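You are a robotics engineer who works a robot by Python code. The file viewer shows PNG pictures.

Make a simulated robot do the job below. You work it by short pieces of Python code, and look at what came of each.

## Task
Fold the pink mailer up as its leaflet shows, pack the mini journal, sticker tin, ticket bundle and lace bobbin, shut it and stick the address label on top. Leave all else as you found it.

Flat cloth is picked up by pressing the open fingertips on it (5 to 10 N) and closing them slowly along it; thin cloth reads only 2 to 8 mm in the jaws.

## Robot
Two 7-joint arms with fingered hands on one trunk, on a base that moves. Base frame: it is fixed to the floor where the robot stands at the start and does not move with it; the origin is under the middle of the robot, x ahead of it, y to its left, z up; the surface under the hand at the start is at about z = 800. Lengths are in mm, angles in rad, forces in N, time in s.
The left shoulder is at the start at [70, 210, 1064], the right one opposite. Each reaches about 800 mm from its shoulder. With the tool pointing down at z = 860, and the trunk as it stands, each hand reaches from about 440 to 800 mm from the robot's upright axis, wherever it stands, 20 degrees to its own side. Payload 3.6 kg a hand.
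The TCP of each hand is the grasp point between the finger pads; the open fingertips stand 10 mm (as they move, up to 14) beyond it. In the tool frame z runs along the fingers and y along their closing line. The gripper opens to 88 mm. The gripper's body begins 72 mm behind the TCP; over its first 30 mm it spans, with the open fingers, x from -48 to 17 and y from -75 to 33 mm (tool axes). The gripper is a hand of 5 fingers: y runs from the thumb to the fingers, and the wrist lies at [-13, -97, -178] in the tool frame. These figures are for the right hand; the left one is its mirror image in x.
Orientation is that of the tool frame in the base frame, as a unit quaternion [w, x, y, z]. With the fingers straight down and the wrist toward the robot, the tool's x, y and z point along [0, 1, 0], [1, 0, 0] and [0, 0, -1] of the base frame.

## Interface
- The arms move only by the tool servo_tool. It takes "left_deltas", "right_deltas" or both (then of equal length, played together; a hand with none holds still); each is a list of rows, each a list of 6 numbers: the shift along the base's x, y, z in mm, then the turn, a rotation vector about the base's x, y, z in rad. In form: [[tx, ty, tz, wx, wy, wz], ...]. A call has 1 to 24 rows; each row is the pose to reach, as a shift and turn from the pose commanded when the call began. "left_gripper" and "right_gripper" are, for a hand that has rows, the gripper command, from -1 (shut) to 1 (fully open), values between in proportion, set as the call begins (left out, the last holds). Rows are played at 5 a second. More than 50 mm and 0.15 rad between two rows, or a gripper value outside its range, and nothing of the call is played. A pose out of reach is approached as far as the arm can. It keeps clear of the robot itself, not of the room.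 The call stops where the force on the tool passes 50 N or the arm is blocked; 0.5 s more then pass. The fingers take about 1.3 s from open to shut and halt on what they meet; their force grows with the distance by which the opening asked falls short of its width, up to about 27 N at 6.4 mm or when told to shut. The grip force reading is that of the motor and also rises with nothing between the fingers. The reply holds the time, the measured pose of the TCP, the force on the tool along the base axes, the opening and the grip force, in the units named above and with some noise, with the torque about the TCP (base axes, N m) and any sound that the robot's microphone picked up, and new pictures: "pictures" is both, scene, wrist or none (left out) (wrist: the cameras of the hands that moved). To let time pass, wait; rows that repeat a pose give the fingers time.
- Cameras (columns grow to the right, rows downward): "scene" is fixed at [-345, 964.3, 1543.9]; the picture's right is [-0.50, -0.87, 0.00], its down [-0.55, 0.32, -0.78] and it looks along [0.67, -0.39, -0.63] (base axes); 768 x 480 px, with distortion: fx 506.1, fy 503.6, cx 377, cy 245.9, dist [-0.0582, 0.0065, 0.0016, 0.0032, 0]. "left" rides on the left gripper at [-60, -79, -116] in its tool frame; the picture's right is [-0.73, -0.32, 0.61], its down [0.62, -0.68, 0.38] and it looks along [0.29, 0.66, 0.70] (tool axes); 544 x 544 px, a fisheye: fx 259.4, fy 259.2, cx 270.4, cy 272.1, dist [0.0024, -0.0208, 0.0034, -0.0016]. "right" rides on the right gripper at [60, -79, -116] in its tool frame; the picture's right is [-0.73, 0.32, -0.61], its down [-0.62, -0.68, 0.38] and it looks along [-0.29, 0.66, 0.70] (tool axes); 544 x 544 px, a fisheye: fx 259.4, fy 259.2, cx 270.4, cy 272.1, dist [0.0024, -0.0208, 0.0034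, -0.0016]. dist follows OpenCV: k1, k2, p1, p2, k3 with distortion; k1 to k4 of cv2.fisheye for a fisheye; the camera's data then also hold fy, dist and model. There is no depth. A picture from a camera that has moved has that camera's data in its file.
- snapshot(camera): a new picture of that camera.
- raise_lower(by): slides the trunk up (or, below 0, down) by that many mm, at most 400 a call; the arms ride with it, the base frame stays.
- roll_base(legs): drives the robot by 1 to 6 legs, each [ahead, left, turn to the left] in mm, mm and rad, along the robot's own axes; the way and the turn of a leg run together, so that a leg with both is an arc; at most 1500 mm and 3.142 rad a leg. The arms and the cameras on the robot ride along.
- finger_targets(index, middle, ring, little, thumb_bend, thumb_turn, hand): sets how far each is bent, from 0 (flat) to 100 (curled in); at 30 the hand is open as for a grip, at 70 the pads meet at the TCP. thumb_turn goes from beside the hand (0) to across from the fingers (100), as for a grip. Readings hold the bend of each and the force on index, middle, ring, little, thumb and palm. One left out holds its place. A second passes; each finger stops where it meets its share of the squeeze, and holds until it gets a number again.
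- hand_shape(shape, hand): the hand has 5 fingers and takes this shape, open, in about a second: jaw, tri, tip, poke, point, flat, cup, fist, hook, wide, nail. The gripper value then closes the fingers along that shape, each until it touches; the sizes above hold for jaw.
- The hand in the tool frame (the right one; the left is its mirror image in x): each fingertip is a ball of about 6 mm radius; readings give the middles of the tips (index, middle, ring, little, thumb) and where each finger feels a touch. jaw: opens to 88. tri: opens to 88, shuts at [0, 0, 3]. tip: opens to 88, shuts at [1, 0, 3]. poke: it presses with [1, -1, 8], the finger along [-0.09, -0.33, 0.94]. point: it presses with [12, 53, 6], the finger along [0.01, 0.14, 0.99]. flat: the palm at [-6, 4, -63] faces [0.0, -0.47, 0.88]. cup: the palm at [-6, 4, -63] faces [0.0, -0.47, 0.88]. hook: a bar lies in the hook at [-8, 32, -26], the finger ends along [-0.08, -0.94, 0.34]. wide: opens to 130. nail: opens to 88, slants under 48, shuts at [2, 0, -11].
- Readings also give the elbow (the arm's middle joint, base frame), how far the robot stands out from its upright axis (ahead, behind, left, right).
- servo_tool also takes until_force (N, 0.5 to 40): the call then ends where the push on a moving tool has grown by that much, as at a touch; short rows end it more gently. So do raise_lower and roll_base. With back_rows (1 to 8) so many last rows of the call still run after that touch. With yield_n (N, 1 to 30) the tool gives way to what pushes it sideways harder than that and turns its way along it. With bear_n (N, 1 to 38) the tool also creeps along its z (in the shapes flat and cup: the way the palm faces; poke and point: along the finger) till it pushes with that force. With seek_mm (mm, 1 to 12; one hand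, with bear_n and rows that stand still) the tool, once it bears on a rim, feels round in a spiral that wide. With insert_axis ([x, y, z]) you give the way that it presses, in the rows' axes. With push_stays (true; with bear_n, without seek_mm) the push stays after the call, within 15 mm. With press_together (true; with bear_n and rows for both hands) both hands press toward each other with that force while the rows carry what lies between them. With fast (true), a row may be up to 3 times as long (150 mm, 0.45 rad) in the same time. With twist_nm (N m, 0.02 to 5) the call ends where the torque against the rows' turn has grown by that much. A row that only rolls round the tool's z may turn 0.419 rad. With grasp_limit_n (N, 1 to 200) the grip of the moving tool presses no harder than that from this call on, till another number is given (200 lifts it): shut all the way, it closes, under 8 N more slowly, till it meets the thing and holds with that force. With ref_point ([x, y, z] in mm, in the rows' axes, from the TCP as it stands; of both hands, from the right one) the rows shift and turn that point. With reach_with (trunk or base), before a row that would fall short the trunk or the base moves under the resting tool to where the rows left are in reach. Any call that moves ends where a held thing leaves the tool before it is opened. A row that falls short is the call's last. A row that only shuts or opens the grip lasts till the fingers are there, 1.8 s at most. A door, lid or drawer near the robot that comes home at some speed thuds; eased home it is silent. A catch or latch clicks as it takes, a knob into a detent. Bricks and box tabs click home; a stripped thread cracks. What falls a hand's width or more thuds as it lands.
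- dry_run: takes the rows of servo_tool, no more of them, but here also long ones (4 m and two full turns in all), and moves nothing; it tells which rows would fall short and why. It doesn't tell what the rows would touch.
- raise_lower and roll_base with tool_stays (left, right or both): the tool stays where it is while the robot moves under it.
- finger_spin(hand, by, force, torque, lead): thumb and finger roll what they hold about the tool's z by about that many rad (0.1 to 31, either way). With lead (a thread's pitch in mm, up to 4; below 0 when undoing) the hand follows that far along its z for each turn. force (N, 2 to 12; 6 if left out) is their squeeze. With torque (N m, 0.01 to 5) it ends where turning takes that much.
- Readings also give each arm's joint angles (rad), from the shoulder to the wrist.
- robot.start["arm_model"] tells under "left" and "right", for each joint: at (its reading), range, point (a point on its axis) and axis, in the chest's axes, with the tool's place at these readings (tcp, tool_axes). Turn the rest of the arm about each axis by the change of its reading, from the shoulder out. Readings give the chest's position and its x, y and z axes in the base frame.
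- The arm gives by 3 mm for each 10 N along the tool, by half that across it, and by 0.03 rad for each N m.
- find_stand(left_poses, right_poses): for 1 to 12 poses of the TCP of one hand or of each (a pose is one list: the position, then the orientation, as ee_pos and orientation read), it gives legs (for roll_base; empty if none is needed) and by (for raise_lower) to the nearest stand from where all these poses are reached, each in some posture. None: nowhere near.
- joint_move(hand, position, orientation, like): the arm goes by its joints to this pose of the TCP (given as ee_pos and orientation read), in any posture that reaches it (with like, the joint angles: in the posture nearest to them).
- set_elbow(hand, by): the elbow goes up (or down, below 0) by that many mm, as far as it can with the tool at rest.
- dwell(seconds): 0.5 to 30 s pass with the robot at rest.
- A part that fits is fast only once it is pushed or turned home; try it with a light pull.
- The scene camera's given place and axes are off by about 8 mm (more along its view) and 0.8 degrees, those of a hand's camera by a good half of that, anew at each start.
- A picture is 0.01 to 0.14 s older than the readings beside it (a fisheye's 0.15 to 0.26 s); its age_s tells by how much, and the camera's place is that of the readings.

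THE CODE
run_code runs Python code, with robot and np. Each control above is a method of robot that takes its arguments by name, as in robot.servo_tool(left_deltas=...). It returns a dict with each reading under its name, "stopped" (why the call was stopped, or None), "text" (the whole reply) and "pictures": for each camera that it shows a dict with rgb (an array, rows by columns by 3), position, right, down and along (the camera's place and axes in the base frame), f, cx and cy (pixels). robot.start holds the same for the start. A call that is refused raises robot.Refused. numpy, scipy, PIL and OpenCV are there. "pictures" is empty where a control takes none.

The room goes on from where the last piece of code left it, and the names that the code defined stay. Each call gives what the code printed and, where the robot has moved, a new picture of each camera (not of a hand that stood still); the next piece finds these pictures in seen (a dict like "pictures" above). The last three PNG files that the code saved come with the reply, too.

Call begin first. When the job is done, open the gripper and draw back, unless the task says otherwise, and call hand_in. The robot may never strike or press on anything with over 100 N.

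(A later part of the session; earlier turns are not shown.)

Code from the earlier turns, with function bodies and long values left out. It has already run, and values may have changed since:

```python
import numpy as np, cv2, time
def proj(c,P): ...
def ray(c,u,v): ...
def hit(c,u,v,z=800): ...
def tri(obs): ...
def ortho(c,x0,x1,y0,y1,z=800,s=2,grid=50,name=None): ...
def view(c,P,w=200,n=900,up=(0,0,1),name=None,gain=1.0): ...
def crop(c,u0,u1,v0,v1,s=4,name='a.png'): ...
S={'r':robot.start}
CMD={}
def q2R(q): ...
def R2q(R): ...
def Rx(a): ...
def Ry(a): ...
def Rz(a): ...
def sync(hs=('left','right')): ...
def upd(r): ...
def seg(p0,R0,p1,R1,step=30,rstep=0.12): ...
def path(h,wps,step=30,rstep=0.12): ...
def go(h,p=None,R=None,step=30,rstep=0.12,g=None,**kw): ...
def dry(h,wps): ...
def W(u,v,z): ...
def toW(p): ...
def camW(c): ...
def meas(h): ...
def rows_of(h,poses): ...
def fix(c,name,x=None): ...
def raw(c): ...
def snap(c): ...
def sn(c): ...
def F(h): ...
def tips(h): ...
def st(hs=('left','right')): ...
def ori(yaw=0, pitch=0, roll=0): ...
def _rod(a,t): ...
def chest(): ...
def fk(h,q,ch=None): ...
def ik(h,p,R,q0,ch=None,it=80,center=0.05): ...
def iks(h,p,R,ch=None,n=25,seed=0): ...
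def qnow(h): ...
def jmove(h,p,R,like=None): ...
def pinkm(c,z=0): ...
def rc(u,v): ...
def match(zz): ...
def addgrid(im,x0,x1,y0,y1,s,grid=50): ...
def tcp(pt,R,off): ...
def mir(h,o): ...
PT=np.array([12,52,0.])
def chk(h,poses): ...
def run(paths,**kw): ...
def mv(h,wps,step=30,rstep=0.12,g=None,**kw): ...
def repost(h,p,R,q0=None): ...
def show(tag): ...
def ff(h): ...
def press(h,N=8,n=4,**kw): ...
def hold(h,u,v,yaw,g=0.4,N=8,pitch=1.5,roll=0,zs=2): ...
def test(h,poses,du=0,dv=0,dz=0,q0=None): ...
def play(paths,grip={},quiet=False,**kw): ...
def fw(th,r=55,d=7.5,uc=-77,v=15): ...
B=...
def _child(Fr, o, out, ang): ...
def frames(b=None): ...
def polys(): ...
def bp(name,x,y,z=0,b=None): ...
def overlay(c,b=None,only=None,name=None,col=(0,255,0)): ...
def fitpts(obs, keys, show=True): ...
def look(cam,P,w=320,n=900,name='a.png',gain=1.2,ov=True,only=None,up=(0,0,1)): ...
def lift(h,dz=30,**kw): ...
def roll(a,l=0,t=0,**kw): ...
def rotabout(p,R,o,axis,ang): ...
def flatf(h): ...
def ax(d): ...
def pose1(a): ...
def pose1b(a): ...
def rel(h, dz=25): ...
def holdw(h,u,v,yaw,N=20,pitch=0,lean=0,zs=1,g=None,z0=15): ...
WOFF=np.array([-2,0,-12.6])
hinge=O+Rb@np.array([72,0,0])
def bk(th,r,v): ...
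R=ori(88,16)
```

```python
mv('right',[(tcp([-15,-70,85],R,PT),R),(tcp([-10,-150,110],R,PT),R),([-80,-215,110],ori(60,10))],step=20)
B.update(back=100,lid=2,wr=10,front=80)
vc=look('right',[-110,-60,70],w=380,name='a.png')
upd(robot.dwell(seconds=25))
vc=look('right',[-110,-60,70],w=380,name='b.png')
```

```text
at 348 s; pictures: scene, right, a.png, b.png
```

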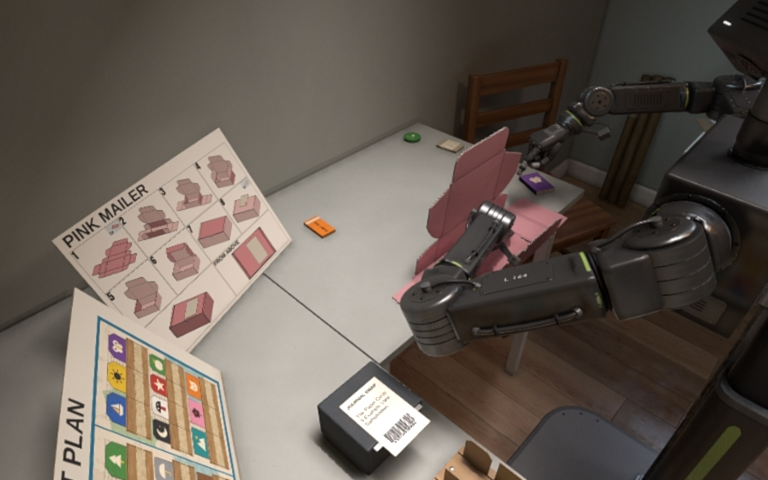

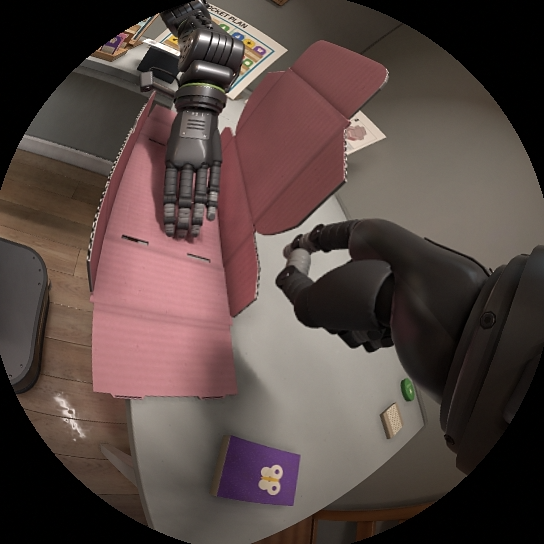

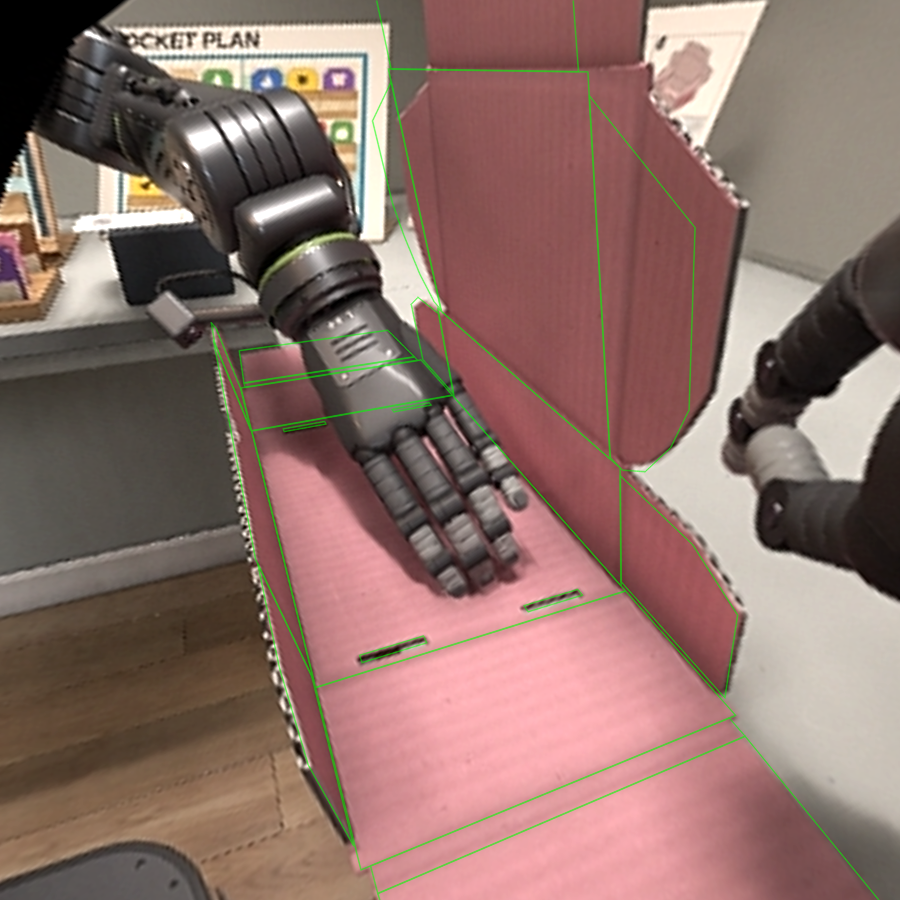

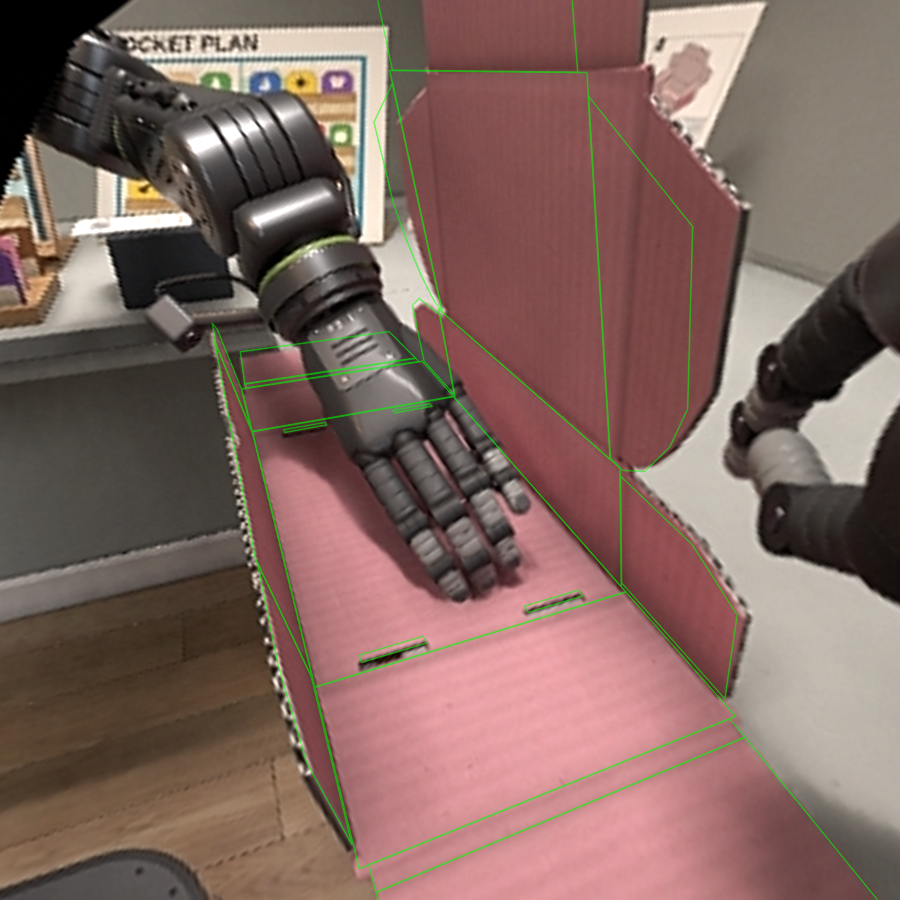

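```python
def relean(h,lean,yaw=-88,pitch=0.6,du=0,dv=0,N=22):
    press(h,2,n=4,insert_axis=[0,0,-1])
    rel(h,7)
    p,R=CMD[h]; c0=p+R@WOFF; R2=Ry(-lean)@ori(yaw,pitch)
    mv(h,[(tcp(c0+[du,dv,0],R2,WOFF),R2)],rstep=0.07,step=10)
    p,R=CMD[h]; go(h,p+[0,0,-14],step=3,until_force=3)
    press(h,N,n=5,insert_axis=[0,0,-1]); print('hold',tips(h)[[0,4]],ff(h))
relean('left',5,du=-2,dv=15)
def bkin(th,r,v,d=7.5):
    t=np.radians(th); return np.array([hinge[0]+r*np.cos(t)-d*np.sin(t),v,1+r*np.sin(t)+d*np.cos(t)])
R=ori(45,15)
mv('right',[(tcp([-95,-130,110],R,PT),R),(tcp([-80,-88,55],R,PT),R)],step=20)
for th in (98,90,82,76):
    mv('right',[(tcp(bkin(th,52,-86),R,PT),R)],step=4); print(th,tips('right')[0],ff('right'))
mv('right',[(tcp([-75,-88,55],R,PT),R)],step=5)
B.update(back=90,lid=-5,front=79)
look('right',[-100,-60,60],w=380,name='a.png')
```

```text
hold [[-113.8  -56.7    7.6]
 [-114.1   84.8    6.5]] [ 1.3  9.1  0.   0.  13.2  0. ]
98 [-53.  -85.4  51.1] [0.  0.  0.  0.  0.1 0. ]
90 [-47.5 -85.9  52.9] [0.3 0.  0.1 0.  0.  0. ]
82 [-39.9 -85.7  53.3] [0.8 0.1 0.1 0.  0.  0.1]
76 [-35.5 -87.   54. ] [1.  0.  0.1 0.  0.  0. ]
at 364 s; pictures: scene, right, left, a.png
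```

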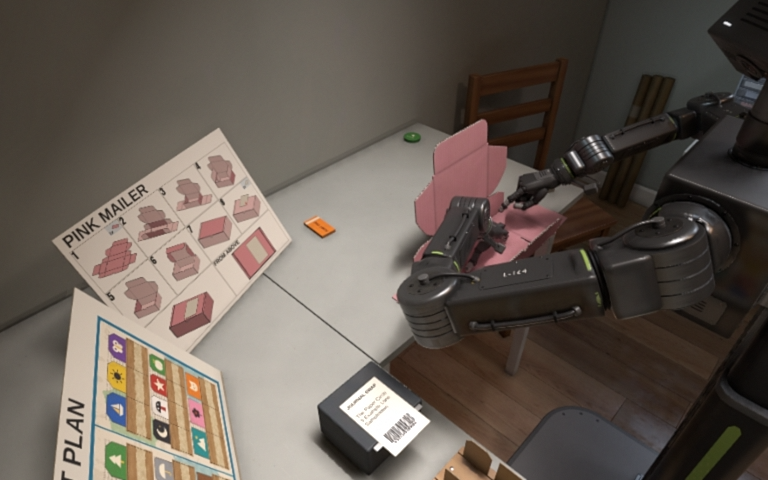

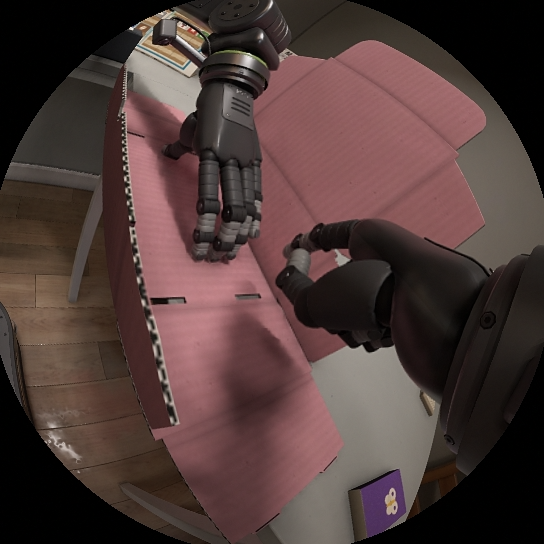

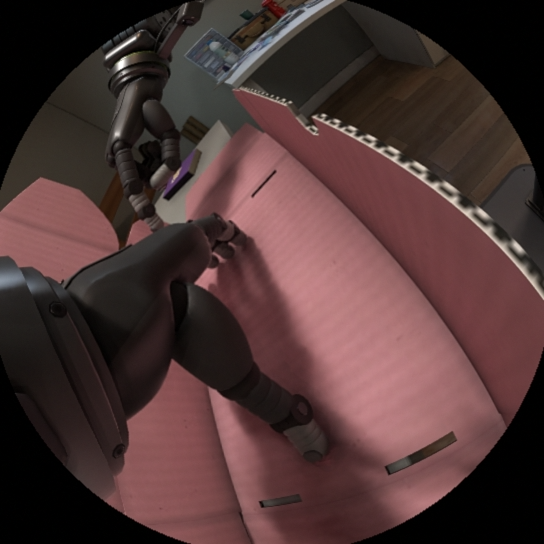

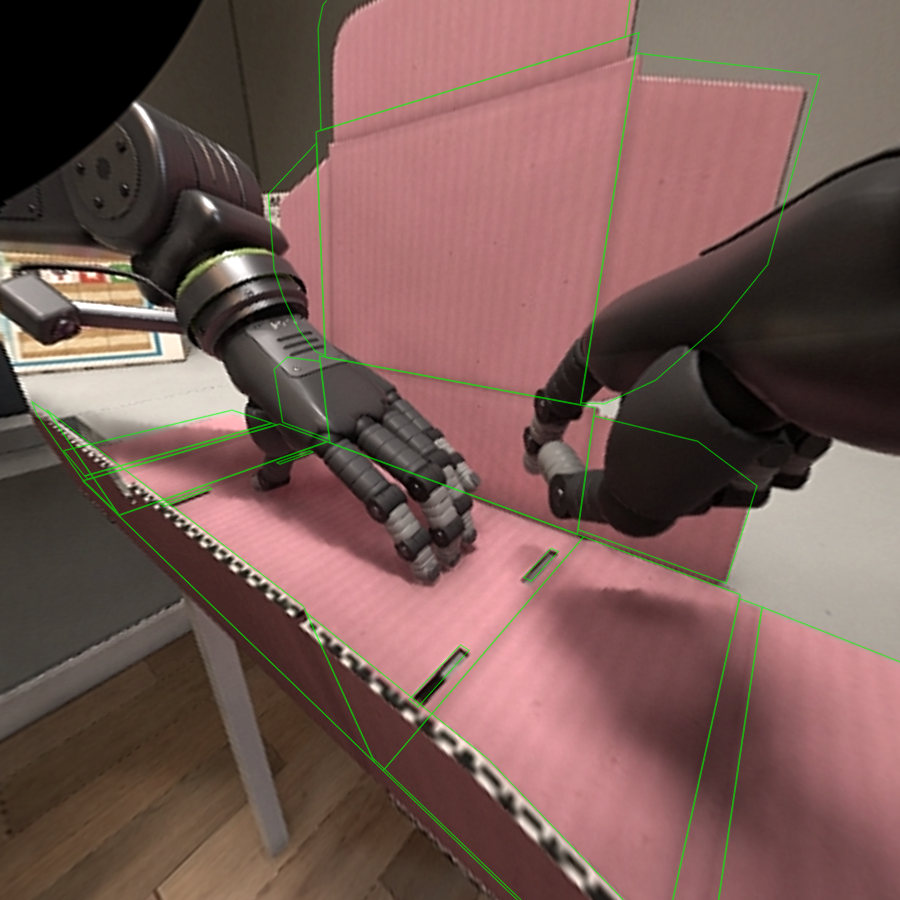

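```python
B.update(back=89,lid=-9)
uc=frames()['front'][0][0]; print(uc)
R=ori(48,18)
wp=[(tcp([-85,-100,110],R,PT),R),(tcp([-180,-90,115],R,PT),R),(tcp([-222,-60,100],R,PT),R),(tcp([-220,-55,52],R,PT),R)]
print(dry('right',wp))
try:
    mv('right',wp,step=20)
    for th in (78,90,100,110):
        mv('right',[(tcp(fw(th,r=52,uc=uc,v=-55),R,PT),R)],step=4); print(th,tips('right')[0],ff('right'))
    mv('right',[(tcp(fw(th,r=52,uc=uc,v=-55),R,PT),R) for th in (95,80,65)],step=6)
    B['front']=90
    look('left',[-150,-20,40],w=300,name='a.png')
except RuntimeError as e: print(e)
st()
```

```text
-183.49725846062034
right hand would fall short: row 2, 3, 4 (row 2: joint 4 at its end (1 is at the shoulder); short by 36.0 mm and 0.0 rad; the last pose is in reach with the trunk moved by 50.0 mm; with reach_with the robot looks for a place from which the rows are in reach)
right fingertips at the last pose, as now bent (base frame): [[204.0, 223.0, 853.0], [192.0, 151.0, 880.0], [202.0, 143.0, 885.0], [210.0, 137.0, 887.0], [188.0, 196.0, 867.0]]
right hand would fall short: row 7, 8, 9, 10, 11, 12, 13, 14 (row 7: joint 4 at its end (1 is at the shoulder); short by 17.0 mm and 0.0 rad; the last pose is in reach with the trunk moved by 50.0 mm; with reach_with the robot looks for a place from which the rows are in reach)
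left p [-110.7   12.3   -4.9] F [-1.1 -0.2 21.2] gap 129.9 ff [0.0, 10.3, 0.0, 0.0, 11.3, 0.1] q [1.06, 0.65, -1.45, 1.87, 1.3, -0.85, -0.43] elb [-242.  376.  203.]
right p [-102.5 -132.3   41.9] F [-0.7  1.5  0.9] gap 0.0 ff [0.1, 0.0, 0.1, 0.1, 0.1, 0.1] q [1.07, 1.17, -1.51, 2.23, 0.7, -0.54, 0.6] elb [-346. -476.  259.]
at 364 s; pictures: scene
```

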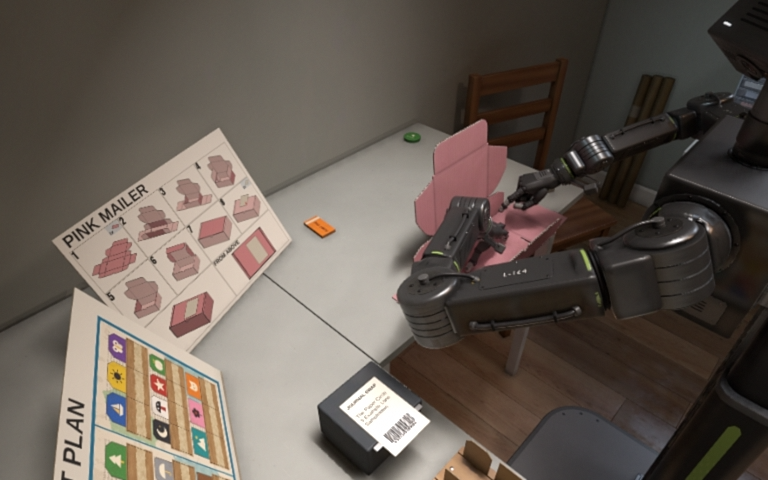

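```python
mv('right',[(tcp([-95,-105,115],R,PT),R)])
press('left',2,n=4,insert_axis=[0,0,-1]); rel('left',15)
r=upd(robot.roll_base(legs=[[-110,0,0]],tool_stays='both')); sync(); print(r['stopped'],toW(list(r['robot x, y, heading'][:2])+[800])[:2])
st()
p,R=CMD['left']; go('left',p+[0,0,-22],step=3,until_force=3); press('left',20,n=5,insert_axis=[0,0,-1]); print('hold',tips('left')[[0,4]],ff('left'))
ortho(snap('left'),-220,50,-200,200,z=1,s=2.2,name='b.png')
look('right',[-100,-40,40],w=380,name='a.png')
```

```text
None [-653.8    3.1]
left p [-108.9   13.2   11. ] F [ 0.3 -0.6 -0.2] gap 129.8 ff [0.0, 0.0, 0.0, 0.1, 0.0, 0.0] q [1.14, 0.46, -1.34, 1.39, 1.58, -0.97, -0.8] elb [-321.  324.  213.]
right p [-118.  -149.8   97.5] F [-0.2 -0.4 -0.5] gap 0.0 ff [0.0, 0.0, 0.0, 0.0, 0.0, 0.0] q [1.33, 1.08, -1.55, 1.93, 1.37, -0.47, 0.03] elb [-421. -465.  287.]
hold [[-113.   -56.7    7.5]
 [-111.9   84.3    7.1]] [ 0.8  7.2  0.   0.1 11.   0.1]
at 374 s; pictures: scene, right, b.png, a.png
```

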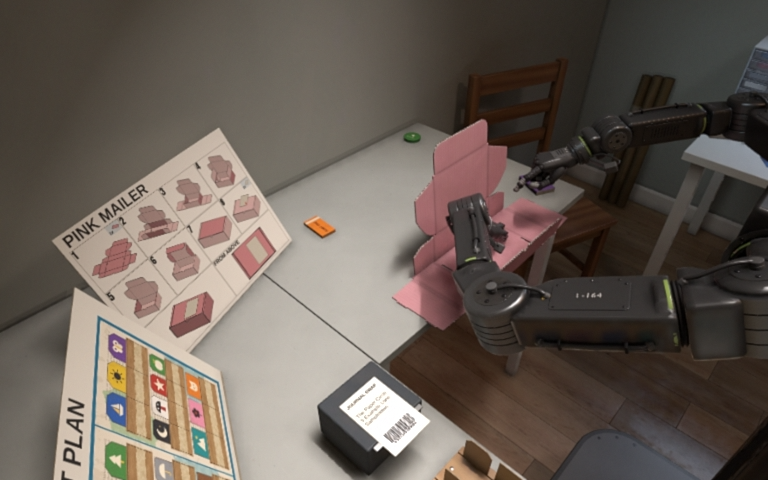

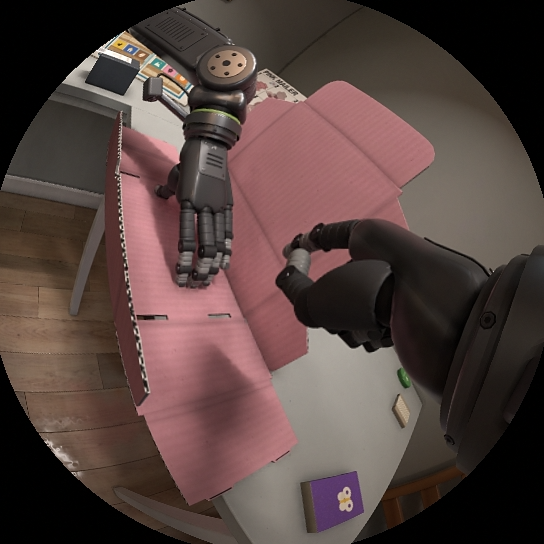

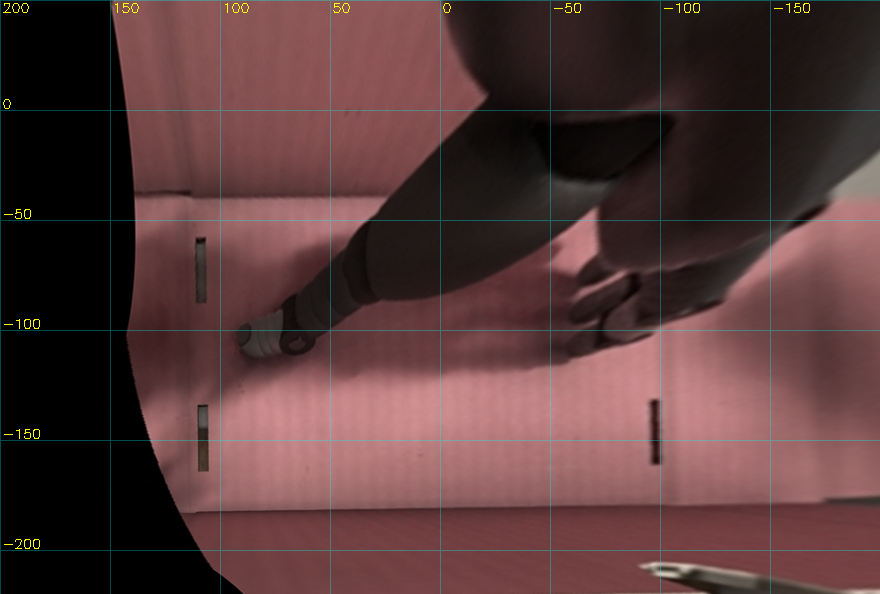

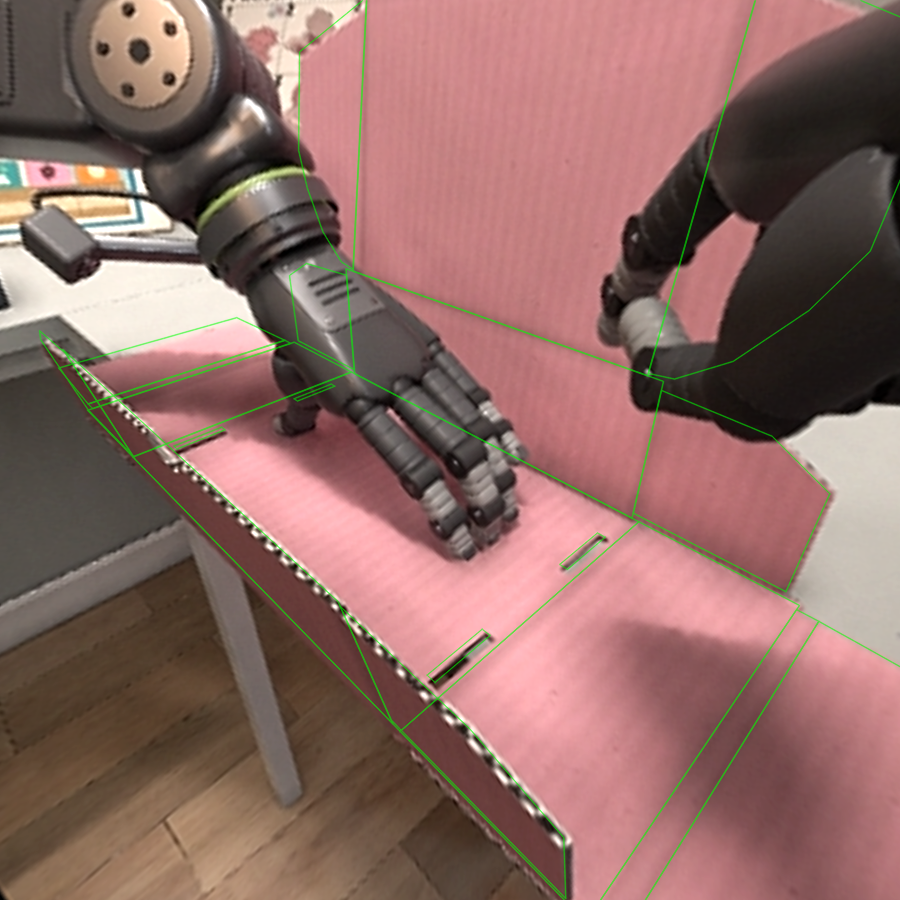

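```python
B.update(u=-110.5,v=6.5,yaw=0.6)
uc=frames()['front'][0][0]
R=ori(35,20)
wp=[(tcp([-180,-90,115],R,PT),R),(tcp([-222,-60,100],R,PT),R),(tcp([-220,-55,52],R,PT),R)]
mv('right',wp,step=25)
for th in (78,90,100,110):
    mv('right',[(tcp(fw(th,r=52,uc=uc,v=-55),R,PT),R)],step=4); print(th,tips('right')[0],ff('right'))
mv('right',[(tcp(fw(th,r=52,uc=uc,v=-55),R,PT),R) for th in (95,80,65)],step=6)
B['front']=90
look('left',[-160,-20,40],w=300,name='a.png')
st()
```

```text
Traceback (most recent call last):
  File "code65", line 5, in <module>
    mv('right',wp,step=25)
    ~~^^^^^^^^^^^^^^^^^^^^
  File "code18", line 10, in mv
    return run({h:path(h,wps,step,rstep)},grip={} if g is None else {h:g},**kw)
  File "code18", line 7, in run
    for h,v in paths.items(): chk(h,v)
                              ~~~^^^^^
  File "code18", line 5, in chk
    if not t.startswith('every'): raise RuntimeError(t)
                                  ^^^^^^^^^^^^^^^^^^^^^
RuntimeError: right hand would fall short: row 7 (row 7: joint 4 at its end (1 is at the shoulder); short by 5.0 mm and 0.0 rad; another posture of the arm reaches the last pose; with reach_with the robot looks for a place from which the rows are in reach)
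at 374 s; pictures: scene
```

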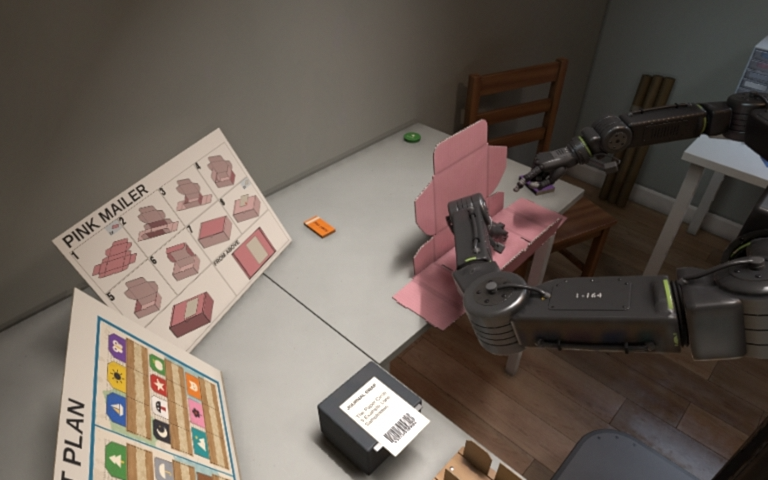

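```python
R=ori(48,20)
wp=[(tcp([-170,-80,100],R,PT),R),(tcp([-215,-55,88],R,PT),R),(tcp([-215,-55,52],R,PT),R)]
mv('right',wp,step=25)
for th in (78,90,100,110):
    mv('right',[(tcp(fw(th,r=52,uc=uc,v=-55),R,PT),R)],step=4); print(th,tips('right')[0],ff('right'))
mv('right',[(tcp(fw(th,r=52,uc=uc,v=-55),R,PT),R) for th in (95,80,65)],step=6)
B['front']=90
look('left',[-160,-20,40],w=300,name='a.png')
st()
```

```text
78 [-202.5  -55.1   51. ] [0. 0. 0. 0. 0. 0.]
90 [-192.1  -55.6   54. ] [0.7 0.  0.1 0.  0.1 0. ]
100 [-183.   -55.4   56.2] [1.4 0.  0.1 0.1 0.1 0. ]
110 [-175.   -54.1   53.9] [2.  0.  0.  0.1 0.1 0.1]
left p [-107.2   13.2   -4.4] F [ 0.6  0.6 20.5] gap 130.0 ff [0.2, 9.6, 0.1, 0.0, 10.7, 0.0] q [1.1, 0.44, -1.33, 1.35, 1.57, -0.95, -0.84] elb [-321.  318.  202.]
right p [-236.4 -100.1   28.9] F [-0.8  0.1  0.4] gap 81.1 ff [0.1, 0.0, 0.0, 0.0, 0.0, 0.1] q [0.87, 1.13, -1.43, 2.28, 0.41, -0.51, 0.74] elb [-461. -475.  229.]
at 384 s; pictures: scene, right, a.png
```

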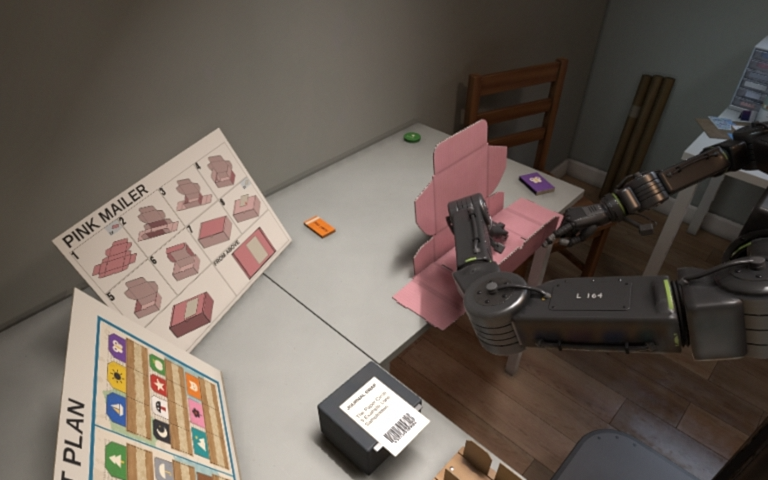

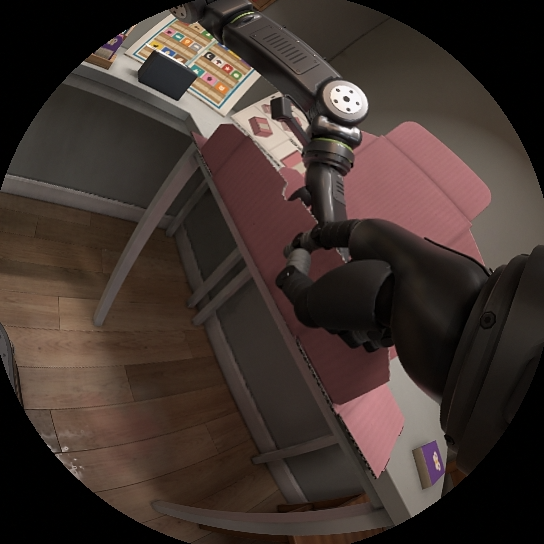

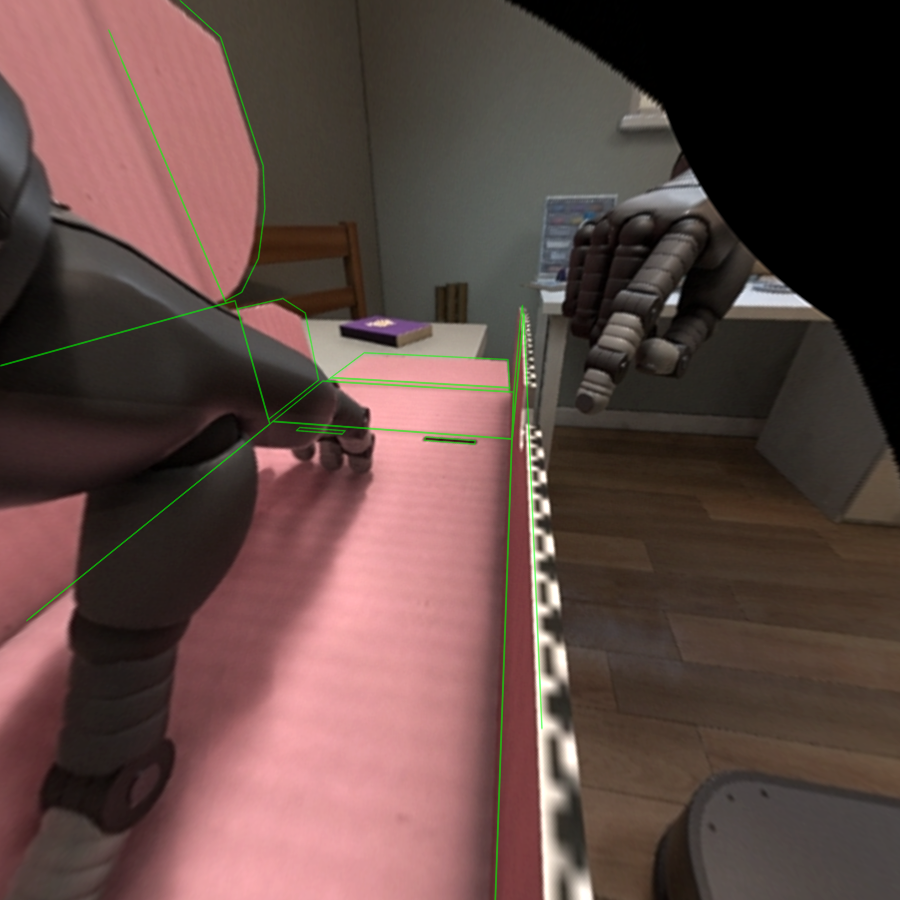

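```python
B['front']=88
mv('right',[(tcp([-215,-70,95],R,PT),R),(tcp([-190,-170,110],R,PT),R)],step=25)
press('left',2,n=4,insert_axis=[0,0,-1]); rel('left',10)
p,Rl=CMD['left']; mv('left',[(p+[0,25,0],Ry(-3)@ori(-85,0.8))],g=0.7); upd(robot.dwell(seconds=0.5))
p,Rl=CMD['left']; go('left',p+[0,0,-22],step=3,until_force=3); press('left',16,n=5,insert_axis=[0,0,-1]); print('hold',tips('left')[[0,4]],ff('left'))
def earpt(name,a,r=50,z=24,d=8):
    b=dict(B); b[name]=a
    O,Rr=frames(b)[name]; sg=1 if Rr[2,1]>0 else -1
    return O+Rr@np.array([r,sg*z,-d])
print([earpt('ebr',a) for a in (-15,0,45,90,125)])
def earpose(h,name,a,yaw,pt=8,**k):
    R=ori(yaw,pt); return (tcp(earpt(name,a,**k),R,mir(h,PT)),R)
yb=lambda a: np.interp(a,[-20,30,90,125],[84,84,66,55])
p,R=earpose('right','ebr',-20,84)
wp=[(p+[-40,-60,90],R),(p+[0,-45,80],R),(p+[0,-45,0],R),(p,R)]
allp=path('right',wp)+[earpose('right','ebr',a,yb(a)) for a in range(-15,126,10)]
chk('right',allp)
mv('right',wp,step=20); print(tips('right')[0],ff('right'))
look('right',[-50,-120,40],w=260,name='a.png')
```

```text
hold [[-109.   -22.7    8.8]
 [-114.7   99.1    6.3]] [0.  7.6 0.  0.  7.8 0. ]
[array([ -15.8, -143.7,   24.6]), array([ -28.5, -147.6,   24.9]), array([ -66.2, -139.1,   25.5]), array([ -86.9, -106.3,   25.9]), array([-82.8, -76.1,  25.8])]
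Traceback (most recent call last):
  File "code67", line 17, in <module>
    chk('right',allp)
    ~~~^^^^^^^^^^^^^^
  File "code18", line 5, in chk
    if not t.startswith('every'): raise RuntimeError(t)
                                  ^^^^^^^^^^^^^^^^^^^^^
RuntimeError: right hand would fall short: row 8, 9, 10, 11, 12 (row 8: joint 5, 6 at its end (1 is at the shoulder); short by 27.0 mm and 0.0 rad; another posture of the arm reaches the last pose; with reach_with the robot looks for a place from which the rows are in reach)
at 394 s; pictures: scene, right, left
```

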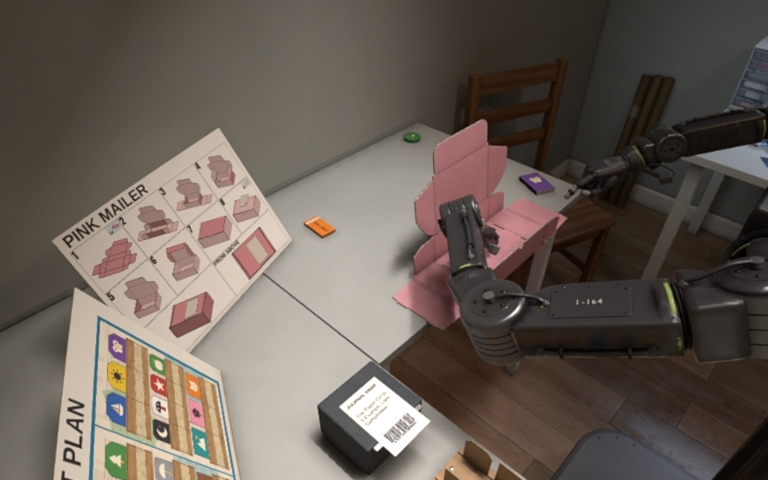

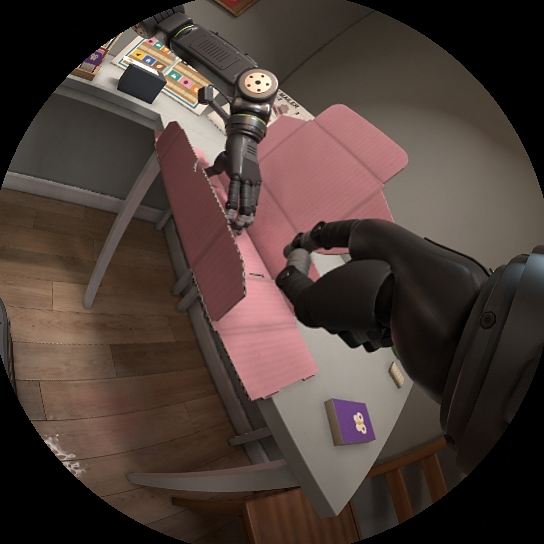

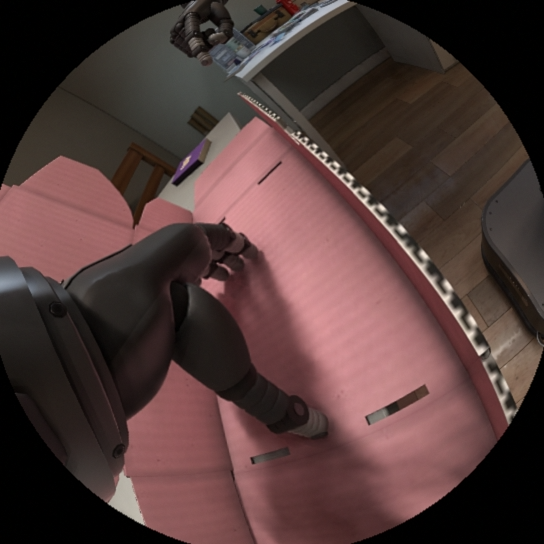

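```python
yb=lambda a: np.interp(a,[-20,30,90,125],[66,68,62,55])
p,R=earpose('right','ebr',-20,66)
wp=[(p+[-50,-55,85],R),(p+[-2,-50,70],R),(p+[0,-42,5],R),(p,R)]
allp=path('right',wp)+[earpose('right','ebr',a,yb(a)) for a in range(-15,126,10)]
chk('right',allp)
mv('right',wp,step=20); print(tips('right')[0],ff('right'))
look('right',[-50,-120,40],w=260,name='a.png')
for a in (20,50,80,105,122):
    a0=a-30 if a<100 else (80 if a==105 else 105)
    play({'right':[earpose('right','ebr',x,yb(x)) for x in np.linspace(a0,a,6)[(0 if a==20 else 1):]]}); print(a,tips('right')[0],ff('right'),ff('left'))
B['ebr']=122
look('right',[-70,-90,40],w=260,name='b.png')
```

```text
[ -11.  -140.8   23.6] [0.  0.1 0.  0.  0.  0.1]
20 [ -41.8 -144.9   25.6] [0.7 0.  0.  0.  0.  0. ] [0.1 7.  0.  0.1 7.9 0. ]
50 [ -69.7 -137.2   24.7] [2.  0.1 0.  0.  0.  0. ] [0.  8.  0.  0.1 6.8 0.1]
80 [ -80.9 -112.6   26.8] [1.6 0.1 0.2 0.  0.  0. ] [0.  8.9 0.1 0.1 8.  0.1]
105 [-88.3 -90.1  25.1] [0.9 0.1 0.  0.1 0.1 0. ] [0.  9.2 0.  0.  8.1 0. ]
122 [-82.5 -76.8  25.6] [1.4 0.  0.1 0.  0.1 0. ] [0.  9.1 0.  0.1 8.2 0.2]
at 406 s; pictures: scene, right, a.png, b.png
```

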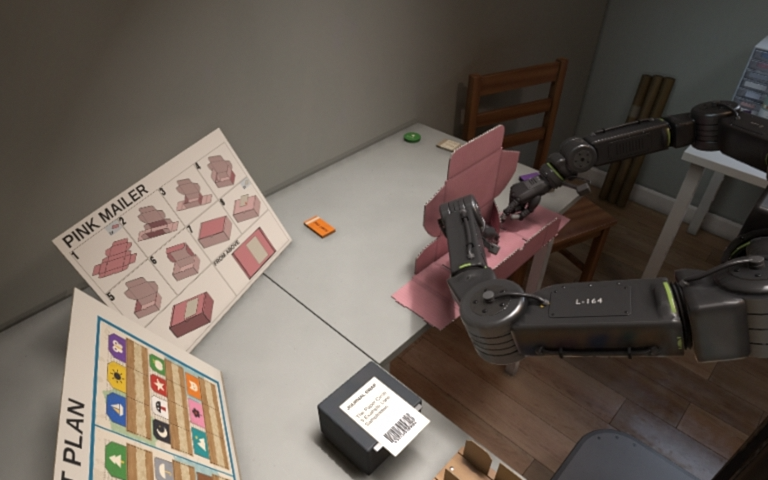

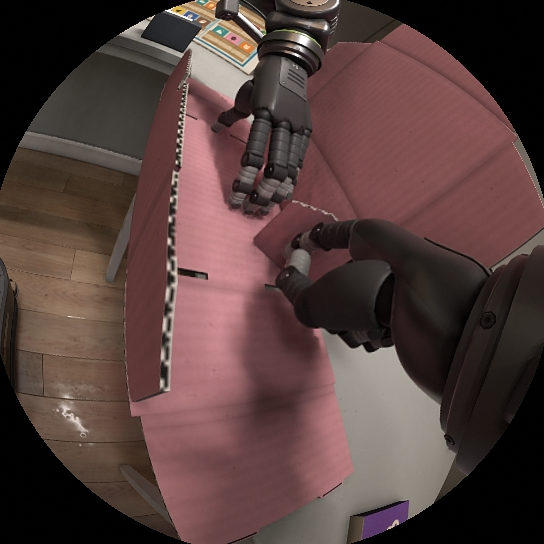

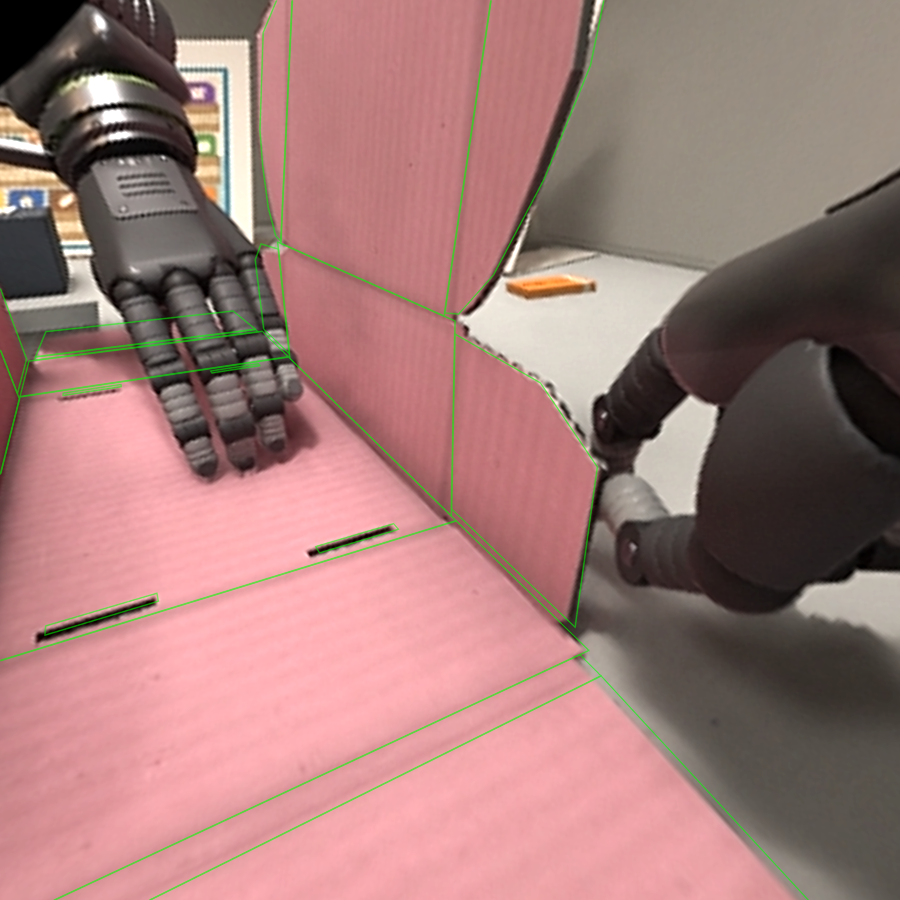

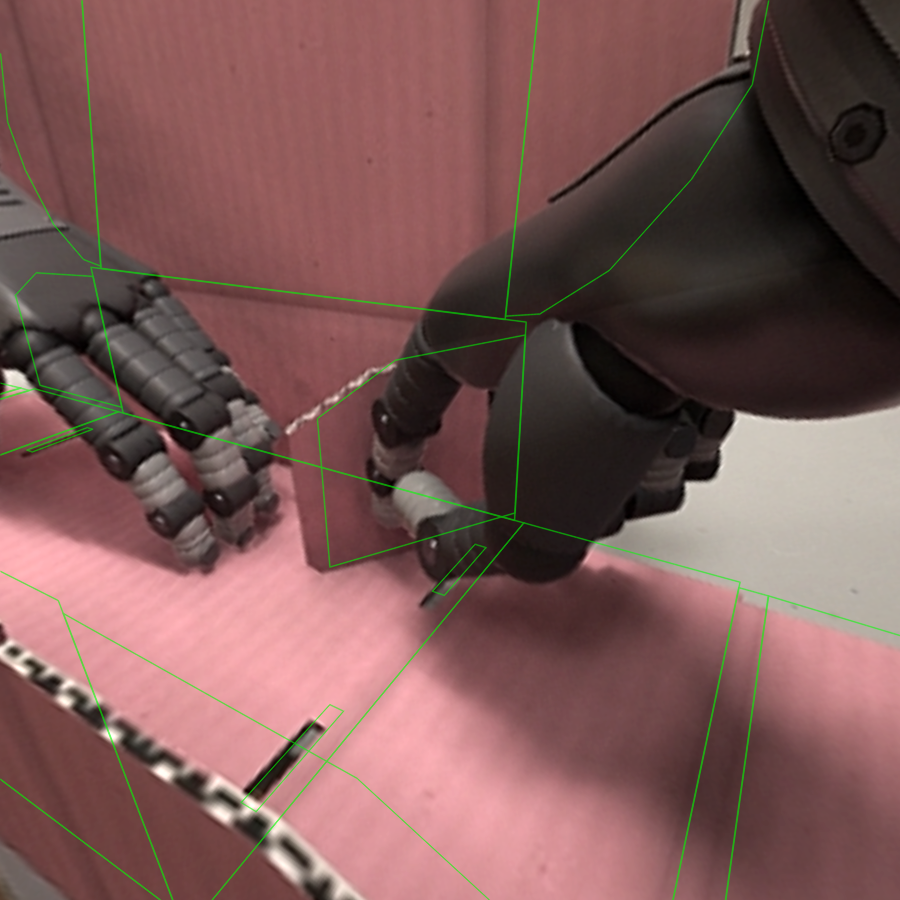

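```python
play({'right':[earpose('right','ebr',x,yb(x)) for x in np.linspace(115,70,8)]}); print(ff('right'))
p,R=CMD['right']
mv('right',[(p+[-15,-25,0],R),(p+[-20,-50,50],R),([-90,-220,100],ori(55,5))],step=20)
B.update(ebr=95,back=93,lid=-5)
look('right',[-90,-90,40],w=260,name='a.png')
look('scene',[-80,0,80],w=500,name='b.png')
```

```text
[0. 0. 0. 0. 0. 0.]
at 411 s; pictures: scene, right, a.png, b.png
```

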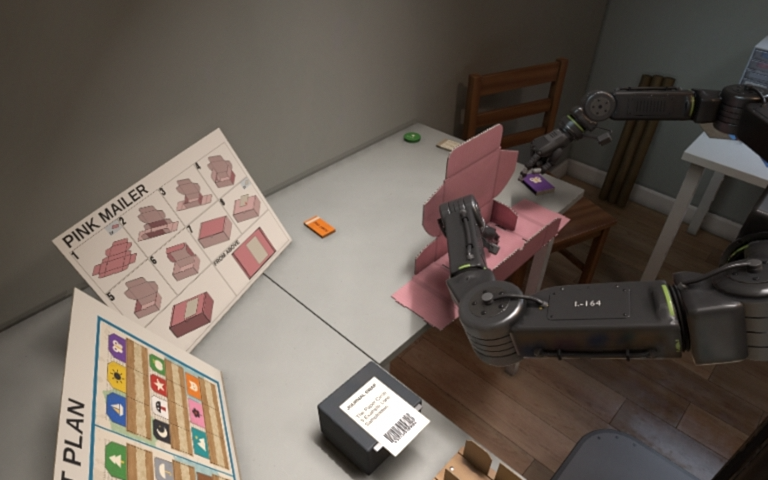

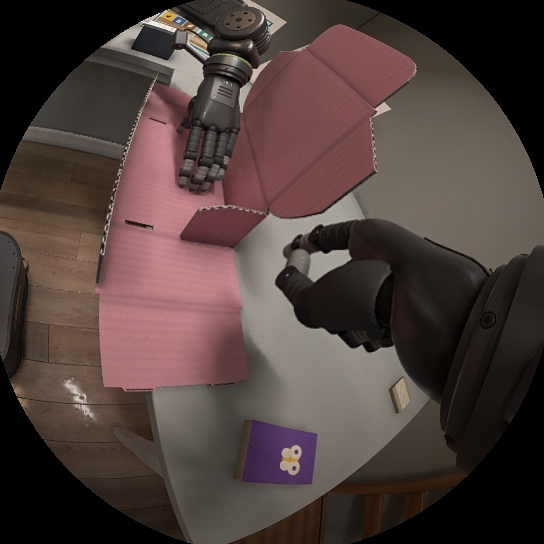

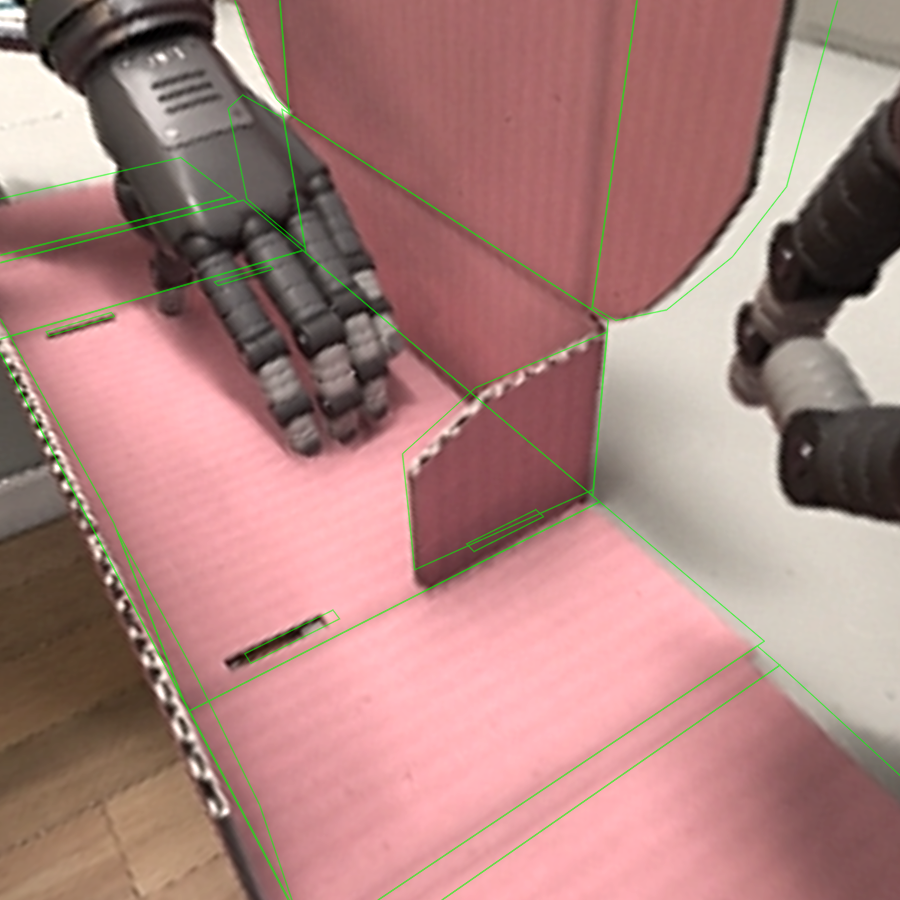

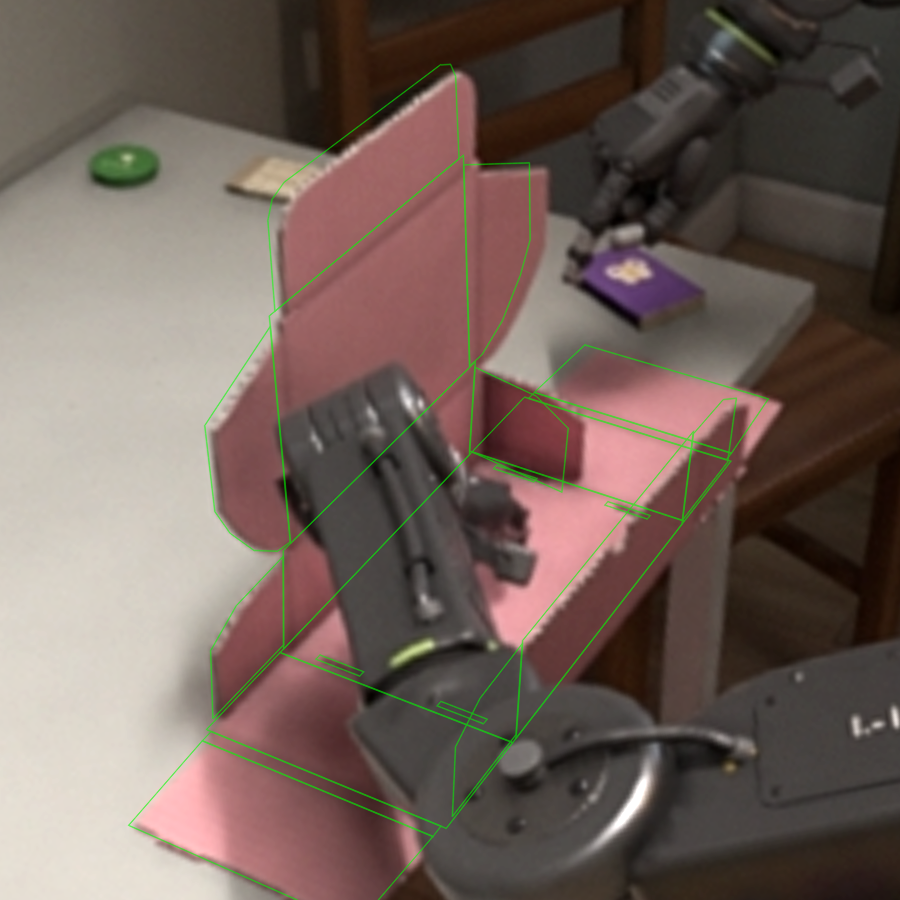

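```python
B.update(u=-111.5,v=6,yaw=-0.4,back=92,lid=-3)
p,R=earpose('right','ebr',75,62)
mv('right',[(p+[-10,-40,50],R),(p+[0,-10,0],R)],step=20)
play({'right':[earpose('right','ebr',x,yb(x)) for x in np.linspace(75,133,11)]}); print(tips('right')[0],ff('right'),ff('left'))
play({'right':[earpose('right','ebr',x,yb(x)) for x in np.linspace(125,75,8)]})
p,R=CMD['right']
mv('right',[(p+[-5,-20,0],R),(p+[-10,-30,70],R)],step=20)
yf=lambda a: np.interp(a,[-20,30,90,132],[35,42,62,72])
p,R=earpose('right','efr',-20,35,pt=12)
wp=[(p+[30,0,85],ori(45,10)),(p+[-8,0,75],R),(p+[-8,0,0],R),(p,R)]
allp=path('right',wp)+[earpose('right','efr',a,yf(a),pt=12) for a in range(-15,133,10)]
chk('right',allp)
mv('right',wp,step=20); print(tips('right')[0],ff('right'))
B['ebr']=97
look('left',[-150,-100,40],w=260,name='a.png')
```

```text
[-81.8 -72.9  24.3] [1.1 0.1 0.  0.1 0.1 0.1] [0.1 8.2 0.  0.1 8.4 0. ]
[-208.7 -143.8   25.5] [0.1 0.1 0.1 0.1 0.  0.1]
at 422 s; pictures: scene, right, a.png
```

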